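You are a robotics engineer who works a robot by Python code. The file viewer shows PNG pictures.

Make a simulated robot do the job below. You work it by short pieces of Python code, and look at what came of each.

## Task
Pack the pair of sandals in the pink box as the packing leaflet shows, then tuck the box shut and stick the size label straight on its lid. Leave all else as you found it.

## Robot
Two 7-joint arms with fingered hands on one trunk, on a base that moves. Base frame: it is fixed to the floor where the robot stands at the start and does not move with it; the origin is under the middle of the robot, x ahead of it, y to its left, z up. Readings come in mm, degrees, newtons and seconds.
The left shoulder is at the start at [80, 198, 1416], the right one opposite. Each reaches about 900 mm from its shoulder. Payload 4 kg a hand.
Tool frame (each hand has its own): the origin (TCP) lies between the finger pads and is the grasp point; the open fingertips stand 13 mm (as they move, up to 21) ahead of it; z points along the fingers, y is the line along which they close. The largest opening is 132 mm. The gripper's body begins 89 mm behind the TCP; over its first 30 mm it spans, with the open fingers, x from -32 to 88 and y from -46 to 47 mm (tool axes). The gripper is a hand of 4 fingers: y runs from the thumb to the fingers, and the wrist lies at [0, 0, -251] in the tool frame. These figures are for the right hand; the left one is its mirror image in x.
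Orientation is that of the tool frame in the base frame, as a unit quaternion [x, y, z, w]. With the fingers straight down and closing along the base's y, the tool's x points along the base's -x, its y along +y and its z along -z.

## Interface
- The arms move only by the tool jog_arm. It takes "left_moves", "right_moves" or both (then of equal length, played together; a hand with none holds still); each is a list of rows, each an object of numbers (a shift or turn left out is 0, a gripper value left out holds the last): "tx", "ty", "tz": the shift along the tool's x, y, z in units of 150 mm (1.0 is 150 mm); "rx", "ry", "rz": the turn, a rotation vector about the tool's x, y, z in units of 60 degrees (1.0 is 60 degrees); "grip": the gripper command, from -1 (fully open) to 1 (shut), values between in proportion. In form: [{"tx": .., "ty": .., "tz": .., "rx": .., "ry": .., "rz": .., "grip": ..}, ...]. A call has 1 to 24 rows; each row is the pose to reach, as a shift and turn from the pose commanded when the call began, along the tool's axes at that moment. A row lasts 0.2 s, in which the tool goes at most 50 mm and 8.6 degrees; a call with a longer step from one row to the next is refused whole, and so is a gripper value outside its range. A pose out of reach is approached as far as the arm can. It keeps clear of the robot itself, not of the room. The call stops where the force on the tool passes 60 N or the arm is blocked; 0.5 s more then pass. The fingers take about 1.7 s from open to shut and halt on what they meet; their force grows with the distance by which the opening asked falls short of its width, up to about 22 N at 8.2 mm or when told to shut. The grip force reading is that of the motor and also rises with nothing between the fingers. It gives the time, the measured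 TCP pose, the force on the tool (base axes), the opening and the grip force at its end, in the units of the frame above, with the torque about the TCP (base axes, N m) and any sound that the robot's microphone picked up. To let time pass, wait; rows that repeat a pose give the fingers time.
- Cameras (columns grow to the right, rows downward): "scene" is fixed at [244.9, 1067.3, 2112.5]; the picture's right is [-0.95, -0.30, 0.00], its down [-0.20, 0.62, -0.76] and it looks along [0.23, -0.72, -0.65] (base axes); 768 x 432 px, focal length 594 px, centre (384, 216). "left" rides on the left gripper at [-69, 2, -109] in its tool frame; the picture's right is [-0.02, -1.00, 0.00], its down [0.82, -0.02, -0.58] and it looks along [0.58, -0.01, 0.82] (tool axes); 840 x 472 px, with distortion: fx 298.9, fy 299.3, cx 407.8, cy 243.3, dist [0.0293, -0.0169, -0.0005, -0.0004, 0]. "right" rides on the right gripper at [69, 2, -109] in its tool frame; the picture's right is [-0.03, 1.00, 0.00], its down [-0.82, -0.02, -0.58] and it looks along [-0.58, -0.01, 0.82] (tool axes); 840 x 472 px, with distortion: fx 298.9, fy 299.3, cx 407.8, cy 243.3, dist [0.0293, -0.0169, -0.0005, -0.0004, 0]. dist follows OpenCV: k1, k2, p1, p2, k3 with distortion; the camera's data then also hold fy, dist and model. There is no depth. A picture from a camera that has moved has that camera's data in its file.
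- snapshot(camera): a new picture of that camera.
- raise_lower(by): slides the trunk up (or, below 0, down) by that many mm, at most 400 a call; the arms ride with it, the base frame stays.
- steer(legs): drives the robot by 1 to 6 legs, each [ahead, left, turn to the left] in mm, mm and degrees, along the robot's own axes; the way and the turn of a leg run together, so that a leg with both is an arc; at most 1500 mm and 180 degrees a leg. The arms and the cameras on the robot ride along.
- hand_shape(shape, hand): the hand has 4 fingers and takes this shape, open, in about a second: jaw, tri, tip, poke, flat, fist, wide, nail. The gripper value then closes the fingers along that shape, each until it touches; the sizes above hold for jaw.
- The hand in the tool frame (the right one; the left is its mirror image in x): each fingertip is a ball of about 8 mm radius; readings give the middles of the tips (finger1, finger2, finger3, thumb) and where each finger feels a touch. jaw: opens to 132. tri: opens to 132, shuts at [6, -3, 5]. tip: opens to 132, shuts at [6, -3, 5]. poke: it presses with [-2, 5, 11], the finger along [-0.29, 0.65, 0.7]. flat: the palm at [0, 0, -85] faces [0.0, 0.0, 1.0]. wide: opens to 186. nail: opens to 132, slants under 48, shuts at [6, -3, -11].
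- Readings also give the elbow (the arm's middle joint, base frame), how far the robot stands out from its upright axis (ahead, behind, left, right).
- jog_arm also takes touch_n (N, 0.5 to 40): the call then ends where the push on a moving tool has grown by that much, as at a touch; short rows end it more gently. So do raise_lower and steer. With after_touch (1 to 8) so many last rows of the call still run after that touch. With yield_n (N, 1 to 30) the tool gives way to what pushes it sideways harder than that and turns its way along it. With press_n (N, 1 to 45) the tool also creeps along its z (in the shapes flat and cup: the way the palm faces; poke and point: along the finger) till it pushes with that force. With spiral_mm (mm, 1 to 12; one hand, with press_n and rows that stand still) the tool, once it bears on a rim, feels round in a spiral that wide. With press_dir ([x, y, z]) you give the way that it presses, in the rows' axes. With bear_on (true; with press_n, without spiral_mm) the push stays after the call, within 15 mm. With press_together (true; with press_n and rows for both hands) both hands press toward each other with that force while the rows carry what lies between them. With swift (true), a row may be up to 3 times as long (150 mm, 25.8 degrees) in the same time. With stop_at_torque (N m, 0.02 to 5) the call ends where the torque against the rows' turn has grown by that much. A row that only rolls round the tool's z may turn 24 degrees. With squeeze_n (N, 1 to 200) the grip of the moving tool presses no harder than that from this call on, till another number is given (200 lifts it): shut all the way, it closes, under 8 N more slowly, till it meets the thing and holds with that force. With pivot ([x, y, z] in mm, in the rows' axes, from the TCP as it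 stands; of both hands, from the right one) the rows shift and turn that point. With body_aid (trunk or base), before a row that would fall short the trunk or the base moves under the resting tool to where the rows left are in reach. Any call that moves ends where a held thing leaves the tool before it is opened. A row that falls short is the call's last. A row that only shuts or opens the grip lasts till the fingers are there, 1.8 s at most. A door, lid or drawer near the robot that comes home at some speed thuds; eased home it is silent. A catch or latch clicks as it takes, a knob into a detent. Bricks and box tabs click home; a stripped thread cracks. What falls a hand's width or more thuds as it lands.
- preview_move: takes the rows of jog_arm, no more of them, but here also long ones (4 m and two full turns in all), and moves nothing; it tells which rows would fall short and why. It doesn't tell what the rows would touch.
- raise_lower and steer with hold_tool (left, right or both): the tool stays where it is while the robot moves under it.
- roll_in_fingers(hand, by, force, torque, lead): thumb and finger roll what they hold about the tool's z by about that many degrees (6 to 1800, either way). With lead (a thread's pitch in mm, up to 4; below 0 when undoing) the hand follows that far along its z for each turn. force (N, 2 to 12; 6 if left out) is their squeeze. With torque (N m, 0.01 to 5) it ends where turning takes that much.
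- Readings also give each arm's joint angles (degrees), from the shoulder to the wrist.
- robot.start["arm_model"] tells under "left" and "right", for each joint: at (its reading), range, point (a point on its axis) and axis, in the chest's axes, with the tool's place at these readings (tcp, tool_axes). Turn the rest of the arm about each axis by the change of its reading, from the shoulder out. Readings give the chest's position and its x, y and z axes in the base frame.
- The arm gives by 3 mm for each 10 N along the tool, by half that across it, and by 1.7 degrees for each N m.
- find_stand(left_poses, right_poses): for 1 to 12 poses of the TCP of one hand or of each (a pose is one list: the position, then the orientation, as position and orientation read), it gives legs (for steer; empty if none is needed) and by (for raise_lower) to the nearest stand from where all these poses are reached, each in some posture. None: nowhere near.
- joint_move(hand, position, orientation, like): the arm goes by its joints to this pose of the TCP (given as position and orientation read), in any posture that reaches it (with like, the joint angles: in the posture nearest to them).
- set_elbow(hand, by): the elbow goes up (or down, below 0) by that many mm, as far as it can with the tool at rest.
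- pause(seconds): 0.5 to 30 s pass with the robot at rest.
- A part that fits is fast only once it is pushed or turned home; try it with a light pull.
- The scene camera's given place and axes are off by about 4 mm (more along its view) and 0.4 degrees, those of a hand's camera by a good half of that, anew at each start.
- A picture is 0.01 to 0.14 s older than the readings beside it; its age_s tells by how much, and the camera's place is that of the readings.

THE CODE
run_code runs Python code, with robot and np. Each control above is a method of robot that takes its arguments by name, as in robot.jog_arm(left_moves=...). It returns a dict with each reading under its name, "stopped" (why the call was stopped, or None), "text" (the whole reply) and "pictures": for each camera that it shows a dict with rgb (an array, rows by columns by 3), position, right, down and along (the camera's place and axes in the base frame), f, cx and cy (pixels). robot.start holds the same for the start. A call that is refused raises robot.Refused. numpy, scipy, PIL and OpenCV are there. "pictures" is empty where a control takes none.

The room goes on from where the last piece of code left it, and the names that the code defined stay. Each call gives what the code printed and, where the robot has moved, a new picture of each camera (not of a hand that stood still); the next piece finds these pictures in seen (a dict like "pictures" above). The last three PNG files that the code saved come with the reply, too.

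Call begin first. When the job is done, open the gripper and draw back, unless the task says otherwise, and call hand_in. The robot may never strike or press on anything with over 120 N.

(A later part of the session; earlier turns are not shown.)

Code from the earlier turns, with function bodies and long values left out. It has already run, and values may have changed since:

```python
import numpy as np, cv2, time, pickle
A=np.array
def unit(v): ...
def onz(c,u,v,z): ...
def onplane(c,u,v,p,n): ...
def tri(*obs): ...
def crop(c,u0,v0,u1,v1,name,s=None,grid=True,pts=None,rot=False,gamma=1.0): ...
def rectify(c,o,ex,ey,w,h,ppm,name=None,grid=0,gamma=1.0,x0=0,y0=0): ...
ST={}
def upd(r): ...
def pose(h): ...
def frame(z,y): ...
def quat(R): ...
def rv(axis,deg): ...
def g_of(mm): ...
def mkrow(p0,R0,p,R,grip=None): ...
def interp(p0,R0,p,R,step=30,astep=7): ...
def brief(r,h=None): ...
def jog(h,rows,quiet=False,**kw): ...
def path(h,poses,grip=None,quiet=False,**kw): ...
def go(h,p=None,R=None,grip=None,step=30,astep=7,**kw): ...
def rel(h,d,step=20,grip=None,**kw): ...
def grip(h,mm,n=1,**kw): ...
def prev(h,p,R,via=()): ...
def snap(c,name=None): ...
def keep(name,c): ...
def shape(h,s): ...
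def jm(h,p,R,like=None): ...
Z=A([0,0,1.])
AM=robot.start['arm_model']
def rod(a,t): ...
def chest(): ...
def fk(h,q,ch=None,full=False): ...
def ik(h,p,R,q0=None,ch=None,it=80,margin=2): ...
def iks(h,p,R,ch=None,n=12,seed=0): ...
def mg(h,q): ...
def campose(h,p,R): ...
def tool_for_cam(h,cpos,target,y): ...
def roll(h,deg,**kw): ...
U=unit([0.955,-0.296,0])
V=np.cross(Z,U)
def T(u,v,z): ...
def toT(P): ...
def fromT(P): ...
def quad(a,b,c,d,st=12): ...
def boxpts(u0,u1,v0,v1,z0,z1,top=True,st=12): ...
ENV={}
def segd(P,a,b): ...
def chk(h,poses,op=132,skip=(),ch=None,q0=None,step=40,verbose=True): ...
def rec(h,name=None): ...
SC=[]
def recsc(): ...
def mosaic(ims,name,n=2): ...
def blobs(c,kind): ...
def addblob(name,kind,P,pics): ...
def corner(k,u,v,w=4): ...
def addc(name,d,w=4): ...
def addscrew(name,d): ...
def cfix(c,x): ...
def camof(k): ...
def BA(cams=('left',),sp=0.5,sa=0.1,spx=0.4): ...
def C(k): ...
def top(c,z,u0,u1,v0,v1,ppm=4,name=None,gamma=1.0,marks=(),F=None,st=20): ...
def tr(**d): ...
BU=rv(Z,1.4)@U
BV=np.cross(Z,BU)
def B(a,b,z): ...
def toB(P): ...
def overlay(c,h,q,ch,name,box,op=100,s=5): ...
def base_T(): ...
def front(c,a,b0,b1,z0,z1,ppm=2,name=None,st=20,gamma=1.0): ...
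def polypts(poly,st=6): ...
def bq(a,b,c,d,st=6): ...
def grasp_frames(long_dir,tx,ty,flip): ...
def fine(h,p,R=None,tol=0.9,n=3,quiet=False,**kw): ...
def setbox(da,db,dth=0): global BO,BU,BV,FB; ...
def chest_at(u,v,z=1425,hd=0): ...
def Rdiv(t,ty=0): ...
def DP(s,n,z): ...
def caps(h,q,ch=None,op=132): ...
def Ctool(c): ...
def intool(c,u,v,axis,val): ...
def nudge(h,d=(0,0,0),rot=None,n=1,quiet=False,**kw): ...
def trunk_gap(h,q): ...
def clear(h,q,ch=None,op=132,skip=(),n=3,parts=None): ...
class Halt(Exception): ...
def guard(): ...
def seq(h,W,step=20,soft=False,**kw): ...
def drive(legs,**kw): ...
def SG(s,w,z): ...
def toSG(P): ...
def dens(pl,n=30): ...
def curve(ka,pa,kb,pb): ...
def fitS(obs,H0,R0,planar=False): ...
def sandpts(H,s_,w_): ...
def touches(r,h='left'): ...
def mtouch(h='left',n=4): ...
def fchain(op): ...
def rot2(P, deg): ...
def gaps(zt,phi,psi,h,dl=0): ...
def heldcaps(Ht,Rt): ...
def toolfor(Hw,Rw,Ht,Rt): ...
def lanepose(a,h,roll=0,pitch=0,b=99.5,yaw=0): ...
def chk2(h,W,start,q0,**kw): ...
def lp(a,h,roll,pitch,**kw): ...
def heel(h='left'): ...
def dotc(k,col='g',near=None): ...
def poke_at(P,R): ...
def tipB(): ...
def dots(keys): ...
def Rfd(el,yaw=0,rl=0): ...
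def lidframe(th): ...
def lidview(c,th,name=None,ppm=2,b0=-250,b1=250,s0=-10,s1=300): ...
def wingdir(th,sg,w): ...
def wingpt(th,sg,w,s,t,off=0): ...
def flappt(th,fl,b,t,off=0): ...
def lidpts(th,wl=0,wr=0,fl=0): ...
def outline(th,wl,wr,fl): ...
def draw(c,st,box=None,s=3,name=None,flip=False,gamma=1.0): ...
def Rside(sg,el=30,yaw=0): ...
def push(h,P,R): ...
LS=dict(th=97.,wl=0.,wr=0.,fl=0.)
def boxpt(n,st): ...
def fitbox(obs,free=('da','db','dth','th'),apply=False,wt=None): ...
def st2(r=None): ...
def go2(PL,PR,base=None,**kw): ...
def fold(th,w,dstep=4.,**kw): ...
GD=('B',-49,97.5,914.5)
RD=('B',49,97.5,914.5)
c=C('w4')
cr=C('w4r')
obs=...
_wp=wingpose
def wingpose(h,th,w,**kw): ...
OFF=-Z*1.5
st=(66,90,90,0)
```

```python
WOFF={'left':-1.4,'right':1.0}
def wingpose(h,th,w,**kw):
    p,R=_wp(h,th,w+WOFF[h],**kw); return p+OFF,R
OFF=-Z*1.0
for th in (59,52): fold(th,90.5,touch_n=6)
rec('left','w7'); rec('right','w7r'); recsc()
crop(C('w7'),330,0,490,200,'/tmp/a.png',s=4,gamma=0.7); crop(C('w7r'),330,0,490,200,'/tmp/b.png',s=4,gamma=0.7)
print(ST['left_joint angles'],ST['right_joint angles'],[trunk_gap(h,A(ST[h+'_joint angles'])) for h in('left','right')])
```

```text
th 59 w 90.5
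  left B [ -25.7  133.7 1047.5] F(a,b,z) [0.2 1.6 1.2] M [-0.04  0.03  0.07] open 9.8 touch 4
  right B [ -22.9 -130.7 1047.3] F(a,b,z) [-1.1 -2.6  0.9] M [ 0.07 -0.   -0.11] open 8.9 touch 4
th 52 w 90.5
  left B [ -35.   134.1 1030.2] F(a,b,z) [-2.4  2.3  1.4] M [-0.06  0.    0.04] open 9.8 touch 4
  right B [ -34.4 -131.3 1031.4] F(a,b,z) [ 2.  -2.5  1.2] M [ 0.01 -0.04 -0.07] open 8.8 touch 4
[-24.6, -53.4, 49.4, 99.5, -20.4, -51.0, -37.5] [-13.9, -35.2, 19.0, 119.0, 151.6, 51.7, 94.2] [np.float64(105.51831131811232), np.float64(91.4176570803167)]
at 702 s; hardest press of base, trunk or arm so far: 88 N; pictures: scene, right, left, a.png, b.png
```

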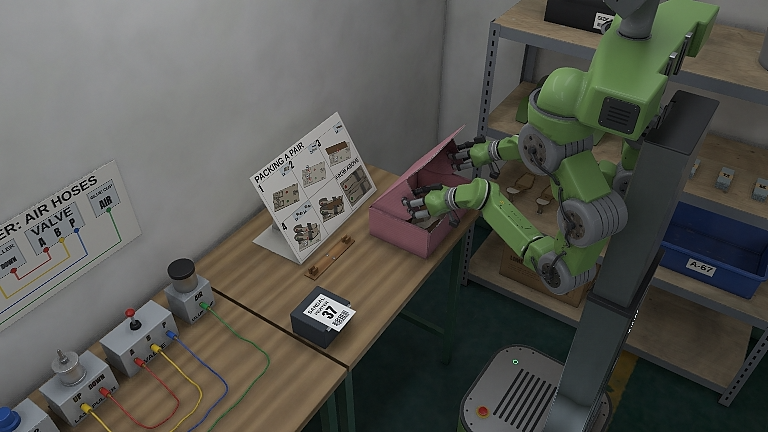

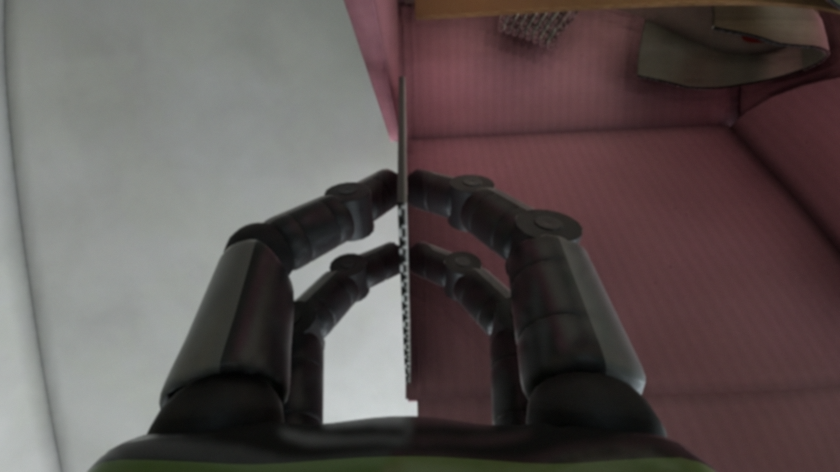

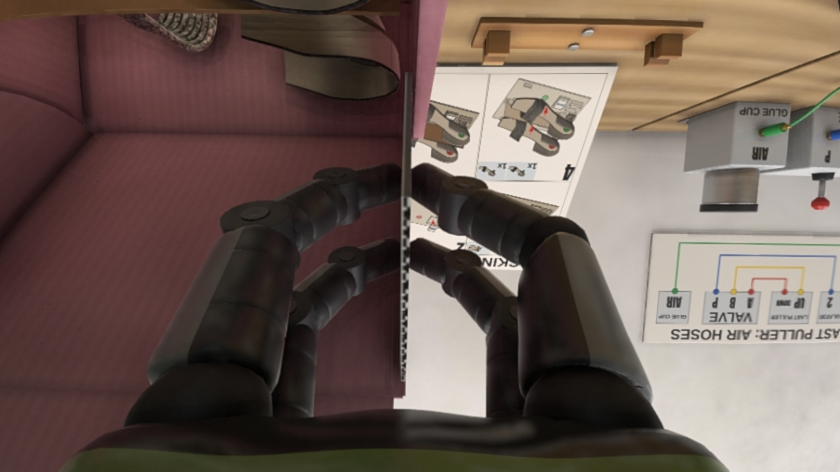

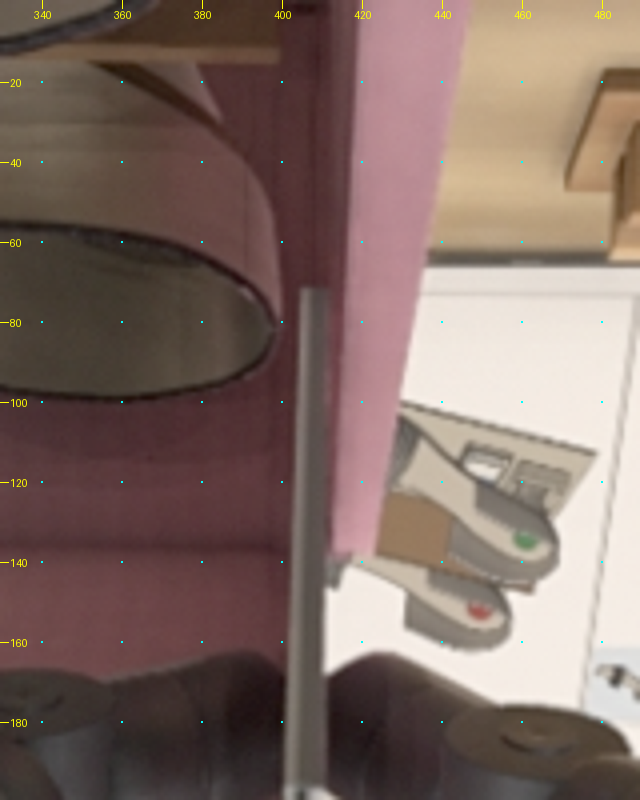

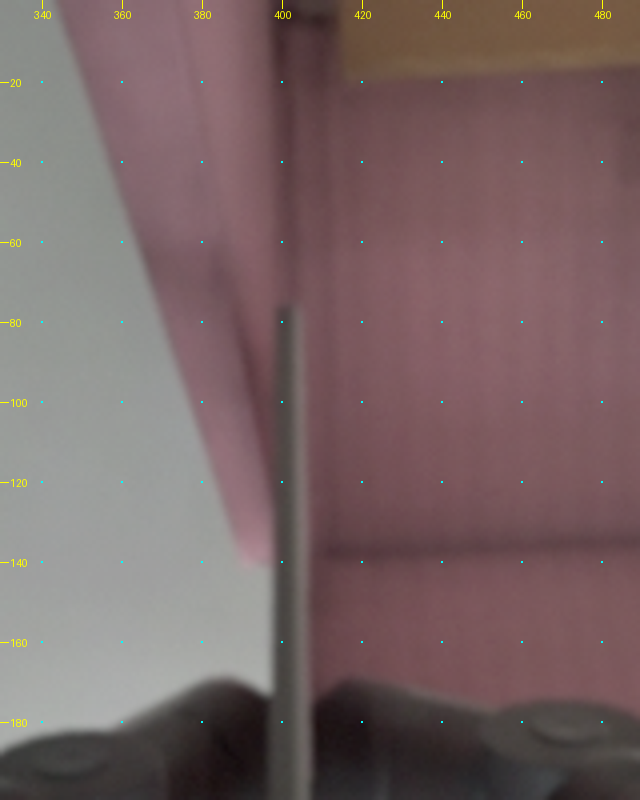

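```python
for th in (46,40): fold(th,90.5,touch_n=6)
rec('left','w8'); rec('right','w8r'); recsc()
crop(C(SC[-1]),335,100,505,290,'/tmp/b.png',s=6)
print(ST['left_joint angles'],ST['right_joint angles'],[trunk_gap(h,A(ST[h+'_joint angles'])) for h in('left','right')])
```

```text
th 46 w 90.5
  left B [ -38.6  134.8 1016.9] F(a,b,z) [-1.5  2.6 -0.7] M [-0.09  0.01  0.04] open 9.7 touch 4
  right B [ -41.  -130.5 1017.7] F(a,b,z) [ 0.6 -2.8  2.5] M [ 0.07  0.03 -0.07] open 8.9 touch 4
th 40 w 90.5
  left B [ -46.5  134.9 1000.2] F(a,b,z) [ 0.8  3.2 -1.8] M [-0.12 -0.    0.05] open 9.6 touch 4
  right B [ -47.  -130.  1002.4] F(a,b,z) [-1.1 -2.9  3.2] M [ 0.1   0.01 -0.03] open 9.2 touch 4
[-30.8, -46.7, 31.7, 99.1, -56.3, -40.1, -6.5] [-16.8, -34.0, 6.8, 114.9, 131.4, 25.1, 129.8] [np.float64(114.08096721533323), np.float64(98.73709762781706)]
at 705 s; hardest press of base, trunk or arm so far: 88 N; pictures: scene, right, left, b.png
```

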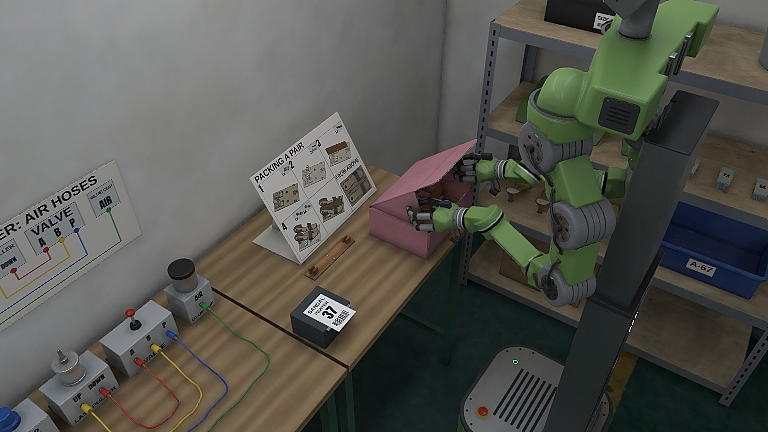

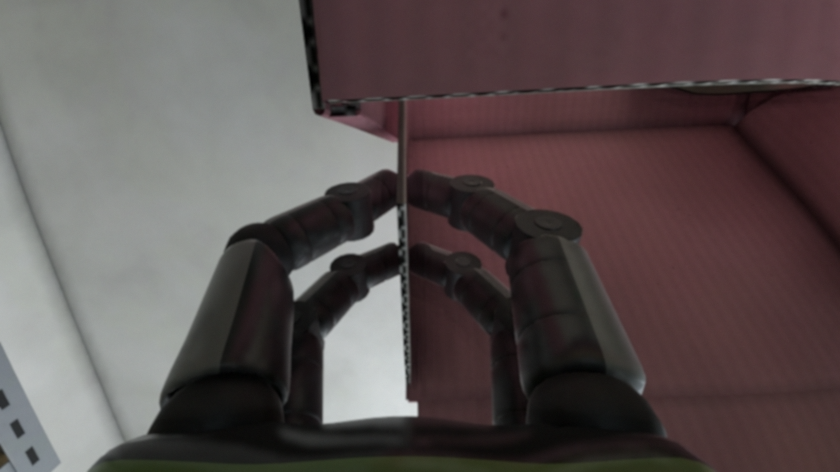

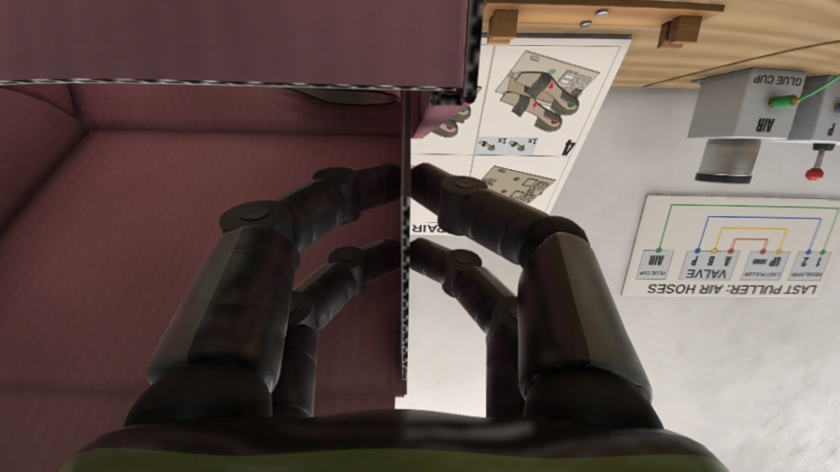

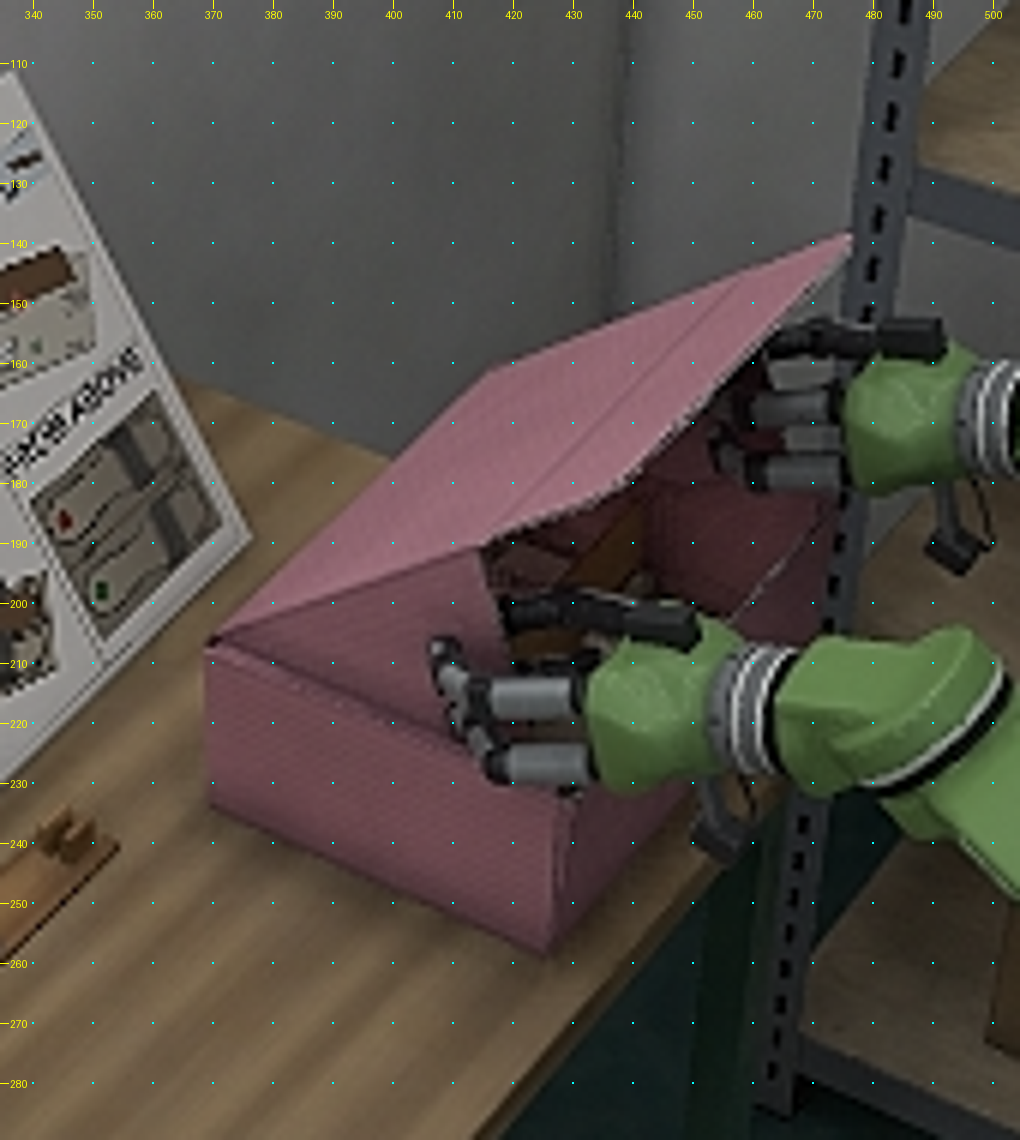

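```python
grip('right',24,quiet=True); st2()
grip('left',24,quiet=True); st2(); upd(robot.pause(seconds=1.5))
rec('left','w9'); rec('right','w9r'); recsc()
crop(C(SC[-1]),335,100,505,290,'/tmp/b.png',s=6)
```

```text
left B [ -48.4  133.9 1002.2] F(a,b,z) [0.5 2.2 1.2] M [-0.03  0.02  0.03] open 9.6 touch 4
  right B [ -43.3 -129.3 1004. ] F(a,b,z) [0.2 0.3 0.2] M [-0.01  0.01  0.02] open 23.8 touch 0
  left B [ -46.2  133.6 1006.8] F(a,b,z) [-0.1  0.2 -0. ] M [ 0.01 -0.01 -0.02] open 23.3 touch 0
  right B [ -43.3 -129.6 1003.9] F(a,b,z) [0.1 0.  0.1] M [-0.03 -0.02 -0.03] open 23.8 touch 0
at 713 s; hardest press of base, trunk or arm so far: 88 N; pictures: scene, right, left, b.png
```

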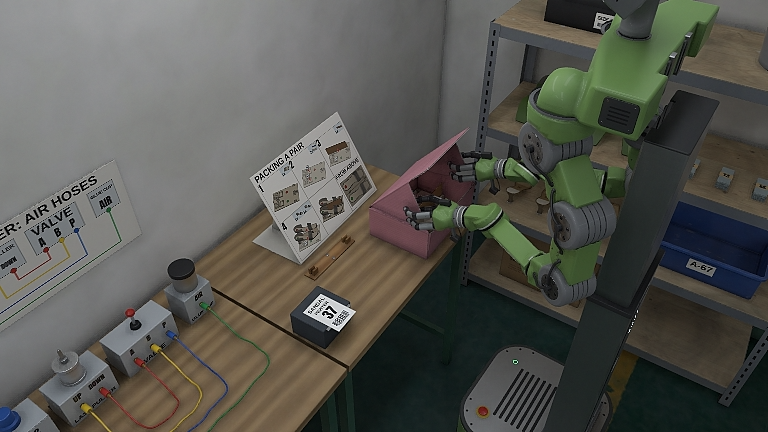

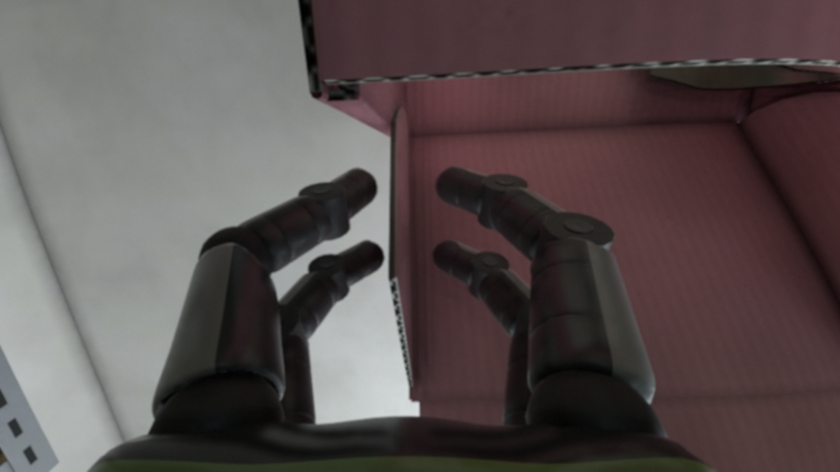

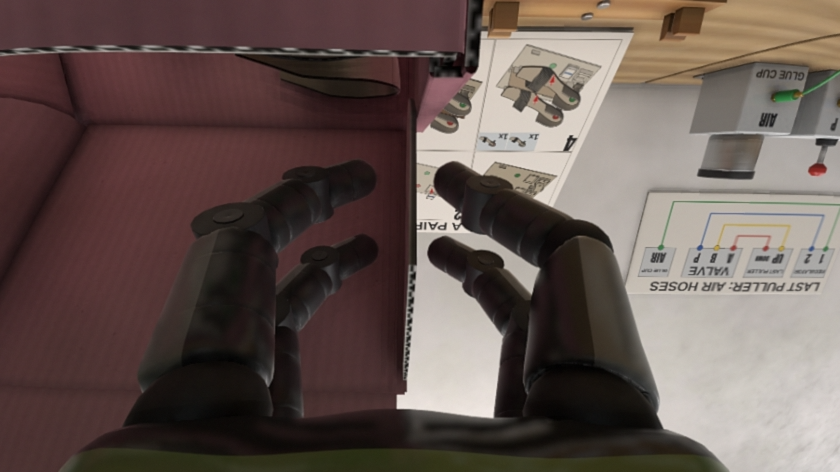

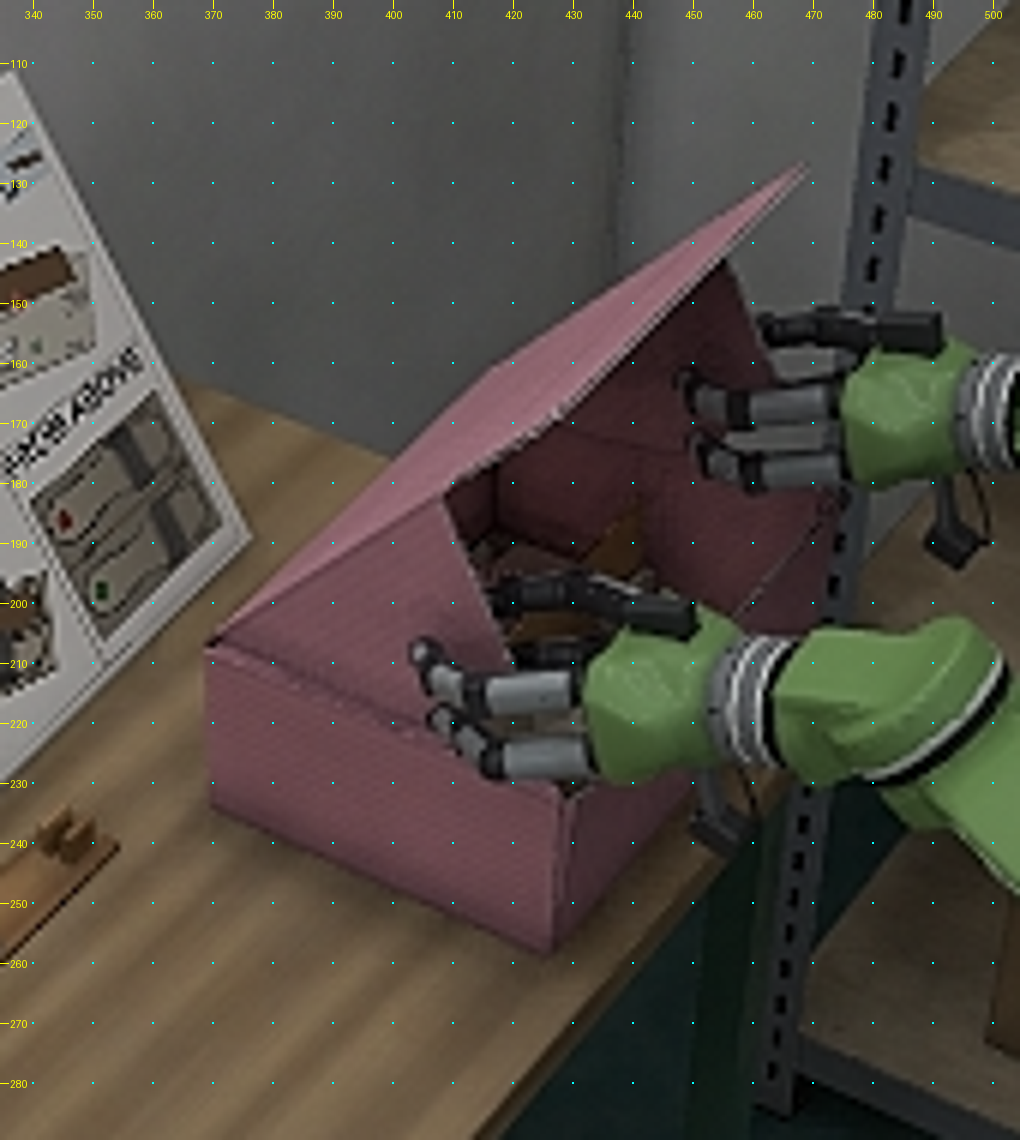

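```python
s_=C(SC[-1])
LS.update(th=52,wl=88,wr=88)
v=fitbox([(s_,'FLb',425.7,258.5),(s_,'BLb',369.3,233.5),(s_,'BLt',369,207.5),(s_,'lidL',408.7,181),(s_,('f',-120,78),469,126.5),(s_,('f',122,77),427,168.5)],('da','th'))
LS['th']=v['th']; ENV['lid']=lidpts(*LS.values())
def flapframe(th,fl):
    O,e,n=lidframe(th); c_,s_=np.cos(np.radians(fl)),np.sin(np.radians(fl)); return e*c_+n*s_,-e*s_+n*c_
def flappose(th,fl,b=-30,t=52,be=0,lag=0,back=0,flip=1):
    df,nf=flapframe(th,fl-lag); z=-(df*np.cos(np.radians(be))+BV*np.sin(np.radians(be)))
    R=frame(z,-nf*flip); return flappt(th,fl,b,t)+flapframe(th,fl)[0]*back,R
for flip in(1,-1):
  for be in(0,30):
    print('--- flip',flip,'be',be)
    p,R=flappose(52,0,be=be,flip=flip,back=50); sols=iks('left',p,R); print(np.round(sols[:4]))
    for q in sols[:1]:
        for th,fl,lag in[(52,0,0),(45,20,0),(38,45,10),(38,65,20),(38,88,27)]:
            p,R=flappose(th,fl,be=be,lag=lag*(be==0),flip=flip); o=ik('left',p,R,q); q=o[0]
            print(th,fl,toT(p).round(),np.round(q),np.round(o[1:],1),clear('left',q,op=10,skip=('lid',),n=2))
for el in(35,50):
    z=unit(BV*np.cos(np.radians(el))-Z*np.sin(np.radians(el))); R=frame(z,np.cross(z,BU)); p=B(135,-70,925)
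    sols=iks('right',p,R); print('brace',el,np.round(sols[:5]))
    for q in sols[:3]: print(clear('right',q,op=50,n=4))
```

```text
{'da': -1.1, 'db': 0.0, 'dth': 0.0, 'th': 48.4, 'wl': 88.0, 'wr': 88.0, 'fl': 0.0} res [[-0.0, 0.0], [-0.3, -0.2], [-0.7, -1.0], [0.3, -0.5], [0.4, -0.0], [1.3, -1.1]]
--- flip 1 be 0
[[ -51.  -24.   74.   87.   22. -140.   89.]
 [ -51.  -27.   79.   84.   20. -137.   88.]
 [ -51.   -4.   44.  107.   74.  162.  137.]
 [ -51.   -5.   45.  107.   38. -161.  101.]]
52 0 [ 600. -184. 1159.] [ -47.  -21.   65.   87.   18. -129.   82.] [0. 0.] [(131, 'TRUNK', 'j3'), (183, 'box', 'tip')]
45 20 [ 566. -185. 1123.] [-64. -31.  44. 102. -27. -97.  87.] [0.1 0. ] [(137, 'box', 'fin'), (139, 'TRUNK', 'j3')]
38 45 [ 546. -186. 1077.] [-72. -28.  28.  91. -60. -89. 114.] [0. 0.] [(84, 'box', 'fin'), (124, 'sandGbox', 'fin')]
38 65 [ 551. -186. 1060.] [-71. -22.  21.  82. -74. -89. 127.] [0.2 0. ] [(60, 'box', 'fin'), (103, 'sandGbox', 'fin')]
38 88 [ 564. -185. 1043.] [-65.  -9.  11.  65. -91. -96. 150.] [0. 0.] [(23, 'box', 'fin'), (73, 'sandGbox', 'fin')]
--- flip 1 be 30
[[ -29.  -49.   81.   99.   40. -101.   55.]
 [ -29.  -36.   66.  108.   44. -111.   61.]
 [ -29.    6.    5.  144.  136.  139.  154.]
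 [ -29.  -52.   84.   97.   39.  -99.   54.]]
52 0 [ 600. -184. 1159.] [-26. -44.  75.  93.  39. -94.  48.] [0. 0.] [(111, 'TRUNK', 'j3'), (178, 'box', 'tip')]
45 20 [ 566. -185. 1123.] [-39. -51.  47. 112.  -1. -47.  39.] [0.2 0. ] [(125, 'TRUNK', 'j3'), (132, 'box', 'fin')]
38 45 [ 546. -186. 1077.] [ -49.  -25.   -8.  117. -113.  -28.  124.] [0.1 0. ] [(71, 'box', 'fin'), (107, 'sandGbox', 'fin')]
38 65 [ 551. -186. 1060.] [ -42.  -14.  -14.   97. -151.  -53.  165.] [0.1 0. ] [(40, 'box', 'fin'), (77, 'sandGbox', 'fin')]
38 88 [ 564. -185. 1043.] [ -39.   -5.   -6.   69. -152.  -84.  170.] [22.8  5.6] [(22, 'box', 'fin'), (61, 'sandGbox', 'palm')]
--- flip -1 be 0
[[ -51.  -37.   93.   73.   15. -127.  -95.]
 [ -51.  -35.   90.   75.   16. -129.  -94.]
 [ -51.   -6.   47.  106.   76.  160.  -40.]
 [ -51.   -7.   49.  104.   35. -158.  -81.]]
52 0 [ 600. -184. 1159.] [ -47.  -33.   85.   71.   12. -118. -101.] [0. 0.] [(128, 'TRUNK', 'j3'), (183, 'box', 'tip')]
45 20 [ 566. -185. 1123.] [-64. -44.  66.  86. -30. -92. -90.] [0. 0.] [(137, 'box', 'fin'), (152, 'TRUNK', 'j3')]
38 45 [ 546. -186. 1077.] [-72. -38.  48.  77. -62. -89. -62.] [0. 0.] [(84, 'box', 'fin'), (124, 'sandGbox', 'fin')]
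38 65 [ 551. -186. 1060.] [-71. -31.  40.  69. -74. -90. -49.] [0.1 0. ] [(60, 'box', 'fin'), (103, 'sandGbox', 'fin')]
38 88 [ 564. -185. 1043.] [-65. -16.  26.  53. -91. -98. -27.] [0. 0.] [(23, 'box', 'fin'), (73, 'sandGbox', 'fin')]
--- flip -1 be 30
[[ -29.  -57.   90.   93.   37.  -95. -128.]
 [ -29.  -57.   90.   94.   37.  -95. -128.]
 [ -29.  -58.   90.   93.   37.  -95. -128.]
 [ -29.  -60.   93.   92.   36.  -93. -129.]]
52 0 [ 600. -184. 1159.] [ -26.  -51.   85.   87.   37.  -89. -135.] [0. 0.] [(108, 'TRUNK', 'j3'), (178, 'box', 'tip')]
45 20 [ 566. -185. 1123.] [ -40.  -58.   56.  106.   -3.  -43. -140.] [0. 0.] [(127, 'TRUNK', 'j3'), (132, 'box', 'fin')]
38 45 [ 546. -186. 1077.] [ -49.  -26.   -6.  115. -113.  -28.  -56.] [0. 0.] [(71, 'box', 'fin'), (107, 'sandGbox', 'fin')]
38 65 [ 551. -186. 1060.] [ -42.  -14.  -13.   96. -151.  -53.  -15.] [0.1 0. ] [(40, 'box', 'fin'), (77, 'sandGbox', 'fin')]
38 88 [ 564. -185. 1043.] [ -31.    6.  -17.   63. -157.  -96.    5.] [0.1 0. ] [(-1, 'box', 'fin'), (32, 'sandGbox', 'palm')]
brace 35 []
brace 50 []
at 713 s; hardest press of base, trunk or arm so far: 88 N; pictures: none, as the robot has not moved
```

```python
setbox(v['da'],0,0); ENV['lid']=lidpts(*LS.values())
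pl_,Rl_=pose('left'); pr_,Rr_=pose('right')
PL=[(pl_-Rl_[:,2]*d,Rl_) for d in np.linspace(0,60,7)[1:]]; PR=[(pr_-Rr_[:,2]*d,Rr_) for d in np.linspace(0,60,7)[1:]]
r=go2(PL,PR,touch_n=3); st2()
pl_,Rl_=pose('left'); pr_,Rr_=pose('right')
chk('left',[(pl_+BV*110+Z*10,Rl_)],op=24); chk('right',[(pr_-BV*110+Z*10,Rr_)],op=24)
def margin(h,q):
    rg=A(AM[h]['range']); return min((q-rg[:,0]).min(),(rg[:,1]-q).min())
def bracepose(sg,b,el=40,yaw=0,z0=925,gap=0):
    z=rv(Z,sg*yaw)@unit(-sg*BV*np.cos(np.radians(el))-Z*np.sin(np.radians(el))); x=rv(Z,sg*yaw)@(-BU*sg)
    return B(133+gap,b,z0),frame(z,np.cross(z,x))
for bu,bv,zc in[(139,-139,1330),(180,-150,1330),(180,-150,1400),(139,-139,1260),(180,-190,1330)]:
    ch=chest_at(bu,bv,zc); print('---',bu,bv,zc)
    for el in(35,50):
        p,R=bracepose(-1,-50,el); sols=iks('right',p,R,ch)
        print(' brace',el,[(np.round(q).tolist(),clear('right',q,ch,op=50,n=2,parts=('fore','fore2','elb','wr','cam','knob','col','palm'))) for q in sols[:1]])
    p,R=flappose(48,0,b=-10,flip=-1,back=50); sols=iks('left',p,R,ch); q=sols[0]
    for th,fl,lag in[(48,0,0),(42,25,5),(38,50,15),(38,88,27)]:
        p,R=flappose(th,fl,b=-10,lag=lag,flip=-1); o=ik('left',p,R,q,ch); q=o[0]
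        print('  ',th,fl,np.round(q),np.round(o[1:],1),clear('left',q,ch,op=10,skip=('lid',),n=2))
```

```text
box at [ 651.6  -152.19    0.  ] 1.977506503881763
  left B [-102.2  135.2 1019. ] F(a,b,z) [-0.1 -0.2  0.2] M [-0.01 -0.02  0.02] open 23.3 touch 0
  right B [-101.6 -131.7 1017.7] F(a,b,z) [-0.   0.   0.2] M [ 0.04 -0.02  0.02] open 23.8 touch 0
[ 541.03   89.31 1029.  ] q [  15.  -54.   17.  120.   51.  -19. -135.] err 0.1 worst [(4, 'TRUNK', 'j3'), (79, 'box', 'fin'), (79, 'lid', 'fin')] end [(4, 'TRUNK', 'j3'), (79, 'box', 'fin'), (79, 'lid', 'fin')]
[ 558.41 -397.22 1027.7 ] q [  3. -64.  41. 103. 162.   8. 104.] err 29.5 worst [(20, 'lid', 'tip'), (35, 'box', 'tip'), (68, 'TRUNK', 'j3')] end [(41, 'TRUNK', 'j3'), (46, 'lid', 'fin'), (52, 'box', 'fin')]
--- 139 -139 1330
 brace 35 [([7.0, 48.0, 9.0, 23.0, 90.0, -111.0, 113.0], [(-2, 'box', 'palm'), (6, 'lid', 'palm')])]
 brace 50 [([2.0, 38.0, 32.0, 16.0, 75.0, -109.0, 120.0], [(12, 'lid', 'palm'), (14, 'box', 'palm')])]
   48 0 [ -49.  -26.   82.   86.   21. -140.  -95.] [0. 0.] [(130, 'TRUNK', 'j3'), (169, 'box', 'tip')]
   42 25 [ -66.  -35.   53.  109.  -26. -106.  -99.] [0.1 0. ] [(122, 'box', 'fin'), (145, 'TRUNK', 'j3')]
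   38 50 [-72. -36.  38. 105. -55. -90. -82.] [0.1 0. ] [(79, 'box', 'fin'), (114, 'sandGbox', 'fin')]
   38 88 [-64. -25.  22.  88. -93. -83. -51.] [0. 0.] [(23, 'box', 'fin'), (64, 'sandGbox', 'fin')]
--- 180 -150 1330
 brace 35 [([6.0, 28.0, 23.0, 39.0, 95.0, -119.0, 126.0], [(-2, 'box', 'palm'), (6, 'lid', 'palm')])]
 brace 50 [([1.0, 20.0, 47.0, 25.0, 78.0, -115.0, 127.0], [(12, 'lid', 'palm'), (14, 'box', 'palm')])]
   48 0 [ -54.  -28.   77.   98.   27. -153.  -86.] [0. 0.] [(131, 'TRUNK', 'j3'), (169, 'box', 'tip')]
   42 25 [ -74.  -30.   40.  123.  -25. -117.  -95.] [0. 0.] [(122, 'box', 'fin'), (146, 'TRUNK', 'j3')]
   38 50 [ -81.  -33.   26.  116.  -53. -102.  -78.] [0.1 0. ] [(79, 'box', 'fin'), (114, 'sandGbox', 'fin')]
   38 88 [-72. -25.  13.  97. -87. -92. -52.] [0. 0.] [(23, 'box', 'fin'), (64, 'sandGbox', 'fin')]
--- 180 -150 1400
 brace 35 [([6.0, 39.0, 6.0, 31.0, 88.0, -107.0, 109.0], [(-2, 'box', 'palm'), (6, 'lid', 'palm')])]
 brace 50 [([1.0, 26.0, 30.0, 28.0, 73.0, -106.0, 117.0], [(12, 'lid', 'palm'), (14, 'box', 'palm')])]
   48 0 [ -54.  -48.   86.   90.    8. -123.  -96.] [0. 0.] [(144, 'TRUNK', 'j3'), (169, 'box', 'tip')]
   42 25 [ -74.  -53.   62.   99.  -33. -102.  -81.] [0. 0.] [(122, 'box', 'fin'), (153, 'sandGbox', 'fin')]
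   38 50 [ -81.  -47.   49.   88.  -56. -100.  -60.] [0. 0.] [(79, 'box', 'fin'), (114, 'sandGbox', 'fin')]
   38 88 [ -72.  -30.   32.   66.  -86. -102.  -33.] [0. 0.] [(23, 'box', 'fin'), (64, 'sandGbox', 'fin')]
--- 139 -139 1260
 brace 35 [([7.0, 39.0, 29.0, 24.0, 96.0, -121.0, 128.0], [(-2, 'box', 'palm'), (6, 'lid', 'palm')])]
 brace 50 [([2.0, 35.0, 45.0, 16.0, 81.0, -119.0, 130.0], [(12, 'lid', 'palm'), (14, 'box', 'palm')])]
Traceback (most recent call last):
  File "code188", line 17, in <module>
    p,R=flappose(48,0,b=-10,flip=-1,back=50); sols=iks('left',p,R,ch); q=sols[0]
                                                                         ~~~~^^^
IndexError: list index out of range
at 717 s; hardest press of base, trunk or arm so far: 88 N; pictures: scene, right, left
```

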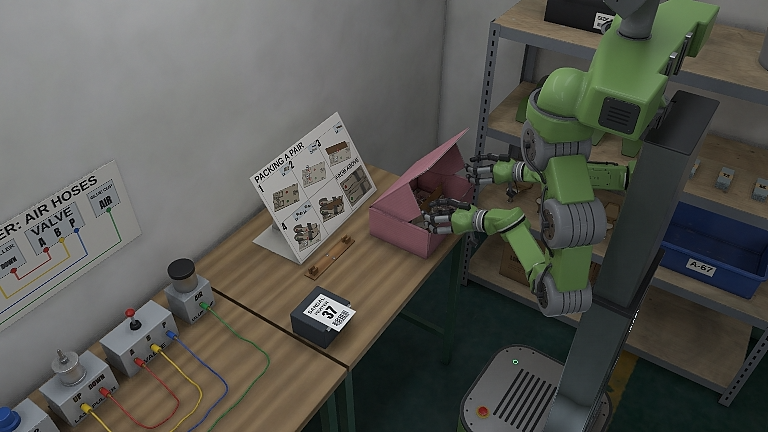

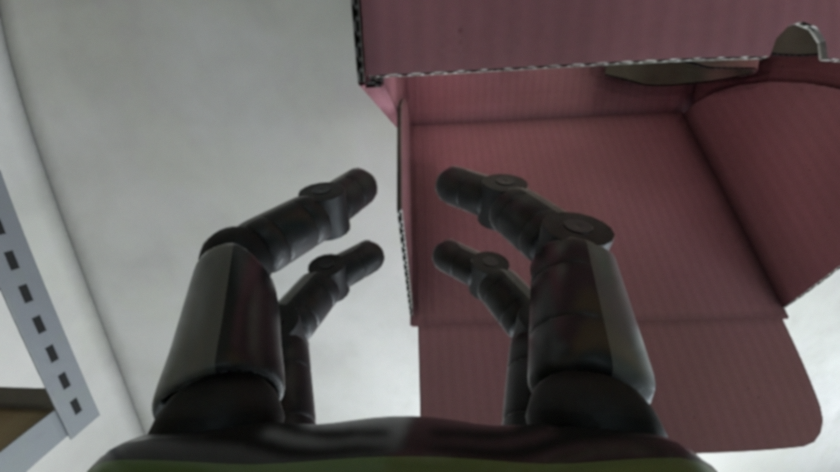

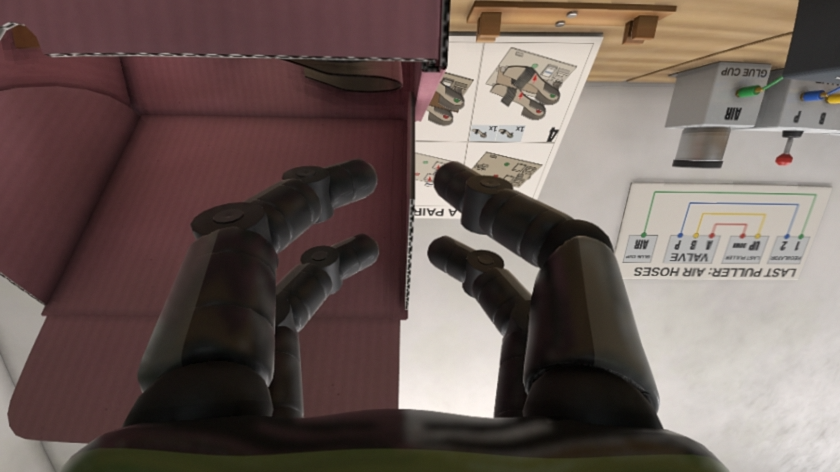

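```python
drive([[-120,0,0]],hold_tool='both')
print(ST['left_joint angles'],ST['right_joint angles'],ST['chest position'])
pl_,Rl_=pose('left'); pr_,Rr_=pose('right'); print(toB(pl_),toB(pr_))
FB_=20
WL=[(pl_+BV*100-BU*10+Z*10,Rl_),(B(-150,230,1120),Rfd(35,-10)),(B(-170,150,1190),Rfd(45,-10,-45)),flappose(48.4,0,b=FB_,flip=-1,back=75)]
print(flappose(48.4,0,b=FB_,flip=-1)[1].T@Z,Rfd(45,-10,-45).T@Z)
ql=chk('left',WL,op=30)
WR=[(pr_-BV*100-BU*10+Z*10,Rr_),(B(-60,-290,1060),frame(unit(U*0.6-Z),V)),(B(0,-300,1060),frame(unit(-Z+V*0.3),unit(-U+V)))]
qr=chk('right',WR,op=30)
```

```text
base [  17.87 -135.69 1432.8 ] [-25.1, -135.5, -17.7] {}
[-23.0, -39.9, 38.0, 91.5, -44.4, -35.4, -24.1] [-11.5, -26.7, 13.3, 107.2, 149.4, 27.8, 109.0] [-23.1, -134.9, 1432.8]
[-101.22  133.97 1019.8 ] [ -98.07 -130.92 1016.7 ]
[ 0.   -0.66 -0.75] [ 0.5   0.5  -0.71]
[ 532.37   77.81 1029.8 ] q [  3. -58.  60.  82.   6. -13. -90.] err 0.1 worst [(22, 'lid', 'tip'), (37, 'box', 'tip'), (67, 'sandGbox', 'tip')] end [(42, 'TRUNK', 'j3'), (73, 'box', 'fin'), (74, 'lid', 'fin')]
[ 493.75   72.5  1120.  ] q [ 14. -64.  69. 105.  42. -70. -97.] err 0.2 worst [(2, 'TRUNK', 'j3'), (92, 'lid', 'tip'), (158, 'box', 'tip')] end [(2, 'TRUNK', 'j3'), (92, 'lid', 'tip'), (158, 'box', 'tip')]
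[ 476.53   -8.14 1190.  ] q [-10. -64.  84. 106.  30. -98. -15.] err 0.2 worst [(22, 'TRUNK', 'j3'), (78, 'lid', 'tip'), (169, 'box', 'tip')] end [(67, 'lid', 'tip'), (84, 'TRUNK', 'j3'), (215, 'box', 'tip')]
[ 534.88 -136.21 1204.53] q [ -36.  -27.   83.   75.   15. -118. -112.] err 0.0 worst [(39, 'lid', 'tip'), (123, 'TRUNK', 'j3'), (216, 'box', 'tip')] end [(41, 'lid', 'tip'), (128, 'TRUNK', 'j3'), (220, 'box', 'tip')]
[ 551.57 -386.69 1026.7 ] q [ 14. -64.  93.  41. 105. -18. 170.] err 17.4 worst [(2, 'TRUNK', 'j3'), (59, 'box', 'fin'), (63, 'lid', 'fin')] end [(2, 'TRUNK', 'j3'), (59, 'box', 'fin'), (63, 'lid', 'fin')]
[ 601.64 -444.09 1060.  ] q [ 16.  -9.  49.  79. 154. 108.  41.] err 62.8 worst [(9, 'TRUNK', 'j3'), (56, 'box', 'fin'), (62, 'lid', 'fin')] end [(84, 'TRUNK', 'j3'), (105, 'lid', 'fin'), (140, 'box', 'fin')]
[ 661.95 -452.01 1060.  ] q [ 18.  45.  29.  21. 152. 126. -17.] err 0.1 worst [(102, 'TRUNK', 'j3'), (107, 'lid', 'fin'), (144, 'box', 'tip')] end [(117, 'shelf', 'wr'), (124, 'lid', 'fin'), (154, 'box', 'tip')]
at 720 s; hardest press of base, trunk or arm so far: 88 N; pictures: scene
```

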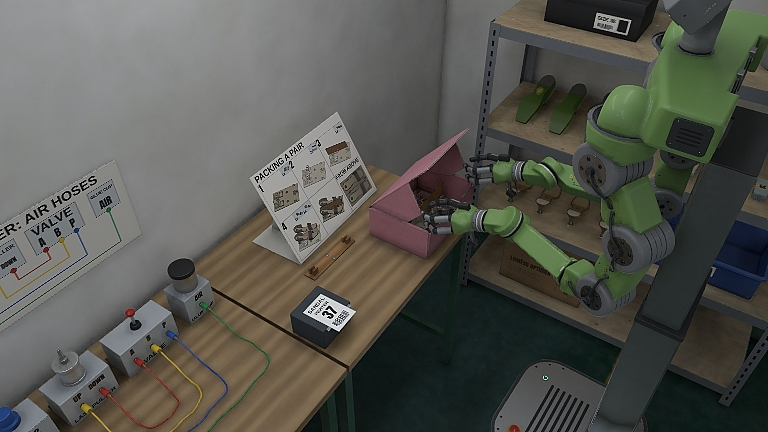

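```python
def Rb(el,yaw=0,rl=0): return rv(Z,2)@Rfd(el,yaw,rl)
WL=[(B(-105,138,1025),Rb(48)),(B(-100,215,1035),Rb(50,-5)),(B(-110,215,1130),Rb(52,-10,25)),(B(-140,150,1195),Rb(50,-10,55)),flappose(48.4,0,b=FB_,flip=-1,back=75)]
ql=chk('left',WL,op=30)
WR=[(B(-102,-135,1022),Rb(48,0,180)),(B(-90,-225,1035),Rb(55,10,180)),(B(-40,-270,1050),frame(unit(-Z+V*0.4+U*0.2),unit(-U+V)))]
qr=chk('right',WR,op=30)
# brace options from a stand at 139,-139 with the chest at 1350
ch=chest_at(139,-139,1350)
def brace2(b,al=40,z0=900,gap=0):
    z=BV*np.sin(np.radians(al))-Z*np.cos(np.radians(al)); return B(103+57+gap,b,z0),frame(z,-BU)
pw=WR[-1]
o=ik('right',*pw,qr,ch); print(np.round(o[0]),o[1:],clear('right',o[0],ch,op=10))
print('y along a'); chk2('right',[(B(80,-250,1020),brace2(0)[1]),brace2(-130,z0=1000,gap=15),brace2(-40,z0=990,gap=15),brace2(-20)],pw,o[0],ch=ch,op=4)
print('x along a'); chk2('right',[(B(80,-250,1020),brace2(0)[1]),bracepose(-1,-200,55,z0=990,gap=15),bracepose(-1,-40,55,z0=960,gap=15),bracepose(-1,-30,55)],pw,o[0],ch=ch,op=60)
```

```text
[ 541.9   -17.89 1025.  ] q [-17. -42.  65.  83.   8. -77. -48.] err 0.2 worst [(22, 'lid', 'tip'), (43, 'box', 'tip'), (74, 'sandGbox', 'tip')] end [(22, 'lid', 'tip'), (43, 'box', 'tip'), (74, 'sandGbox', 'tip')]
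[ 544.24   59.23 1035.  ] q [  2. -44.  67.  84.  26. -80. -72.] err 0.1 worst [(19, 'lid', 'tip'), (49, 'box', 'tip'), (75, 'TRUNK', 'j3')] end [(47, 'TRUNK', 'j3'), (51, 'lid', 'tip'), (69, 'box', 'tip')]
[ 534.25   58.89 1130.  ] q [   4.  -45.   79.   88.   39. -103.  -93.] err 0.0 worst [(39, 'TRUNK', 'j3'), (57, 'lid', 'fin'), (156, 'box', 'tip')] end [(39, 'TRUNK', 'j3'), (57, 'lid', 'fin'), (156, 'box', 'tip')]
[ 506.51   -7.11 1195.  ] q [ -10.  -48.   84.   96.   36. -114. -106.] err 0.0 worst [(40, 'lid', 'tip'), (72, 'TRUNK', 'j3'), (196, 'box', 'tip')] end [(46, 'lid', 'tip'), (84, 'TRUNK', 'j3'), (212, 'box', 'tip')]
[ 534.88 -136.21 1204.53] q [ -36.  -26.   82.   76.   15. -118. -112.] err 0.0 worst [(39, 'lid', 'tip'), (115, 'TRUNK', 'j3'), (215, 'box', 'tip')] end [(41, 'lid', 'tip'), (128, 'TRUNK', 'j3'), (220, 'box', 'tip')]
[ 554.32 -290.63 1022.  ] q [ -8. -22.  31. 105. 151.  86.  70.] err 0.2 worst [(20, 'lid', 'tip'), (33, 'box', 'tip'), (77, 'TRUNK', 'j3')] end [(20, 'lid', 'tip'), (40, 'box', 'tip'), (73, 'TRUNK', 'j3')]
[ 569.42 -380.16 1035.  ] q [ 12. -15.  37.  95. 162. 104.  36.] err 0.0 worst [(9, 'lid', 'tip'), (44, 'box', 'tip'), (61, 'TRUNK', 'j3')] end [(54, 'lid', 'fin'), (67, 'TRUNK', 'j3'), (76, 'box', 'tip')]
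[ 620.94 -423.41 1050.  ] q [ 20.  19.  36.  55. 155. 134. -19.] err 0.1 worst [(61, 'lid', 'fin'), (90, 'box', 'tip'), (91, 'TRUNK', 'j3')] end [(95, 'lid', 'fin'), (126, 'shelf', 'wr'), (127, 'box', 'tip')]
[ 26. -17.  84.  54. 135. 162. -42.] (np.float64(0.021922824084124774), np.float64(0.0005023296600816164)) [(67, 'TRUNK', 'j3'), (101, 'lid', 'fin'), (126, 'shelf', 'wr')]
y along a
[ 740.18 -399.28 1020.  ] q [ 23.  34.  43.  21. 160. 146. -73.] err 0.2 worst [(81, 'shelf', 'wr'), (94, 'lid', 'tip'), (102, 'box', 'tip')] end [(81, 'shelf', 'wr'), (94, 'lid', 'tip'), (102, 'box', 'tip')]
[ 830.98 -276.07 1000.  ] q [  9.  65. -24.  64. 162. 142. -54.] err 40.4 worst [(37, 'lid', 'elb'), (47, 'box', 'tip'), (139, 'leaf', 'tip')] end [(37, 'lid', 'elb'), (47, 'box', 'tip'), (139, 'leaf', 'tip')]
[ 827.88 -186.13  990.  ] q [ -0.  62. -24.  71. 162. 139. -44.] err 50.6 worst [(2, 'lid', 'fore'), (42, 'box', 'tip'), (115, 'leaf', 'fin')] end [(2, 'lid', 'fore'), (42, 'box', 'tip'), (115, 'leaf', 'fin')]
[ 812.2  -166.65  900.  ] q [ -3.  54. -24.  74. 162. 132. -40.] err 74.8 worst [(-11, 'lid', 'fin'), (-4, 'box', 'tip'), (74, 'div', 'fin')] end [(-11, 'lid', 'fin'), (-4, 'box', 'tip'), (74, 'div', 'fin')]
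x along a
[ 740.18 -399.28 1020.  ] q [ 23.  34.  43.  21. 160. 146. -73.] err 0.2 worst [(81, 'shelf', 'wr'), (91, 'lid', 'tip'), (102, 'box', 'tip')] end [(81, 'shelf', 'wr'), (91, 'lid', 'tip'), (102, 'box', 'tip')]
[ 806.41 -346.96  990.  ] q [  14.   66.  -22.   56.  162.  137. -150.] err 11.7 worst [(50, 'lid', 'tip'), (51, 'box', 'tip'), (120, 'table', 'tip')] end [(50, 'lid', 'tip'), (51, 'box', 'tip'), (120, 'table', 'tip')]
[ 800.89 -187.06  960.  ] q [  -2.   56.  -22.   72.  162.  134. -131.] err 32.4 worst [(-4, 'lid', 'tip'), (-3, 'box', 'tip'), (97, 'table', 'tip')] end [(-4, 'lid', 'tip'), (-3, 'box', 'tip'), (97, 'table', 'tip')]
[ 785.56 -177.58  925.  ] q [  -3.   52.  -22.   76.  162.  132. -130.] err 38.7 worst [(-10, 'lid', 'fin'), (1, 'box', 'fin'), (69, 'table', 'tip')] end [(-10, 'lid', 'fin'), (1, 'box', 'fin'), (69, 'table', 'tip')]
at 720 s; hardest press of base, trunk or arm so far: 88 N; pictures: none, as the robot has not moved
```

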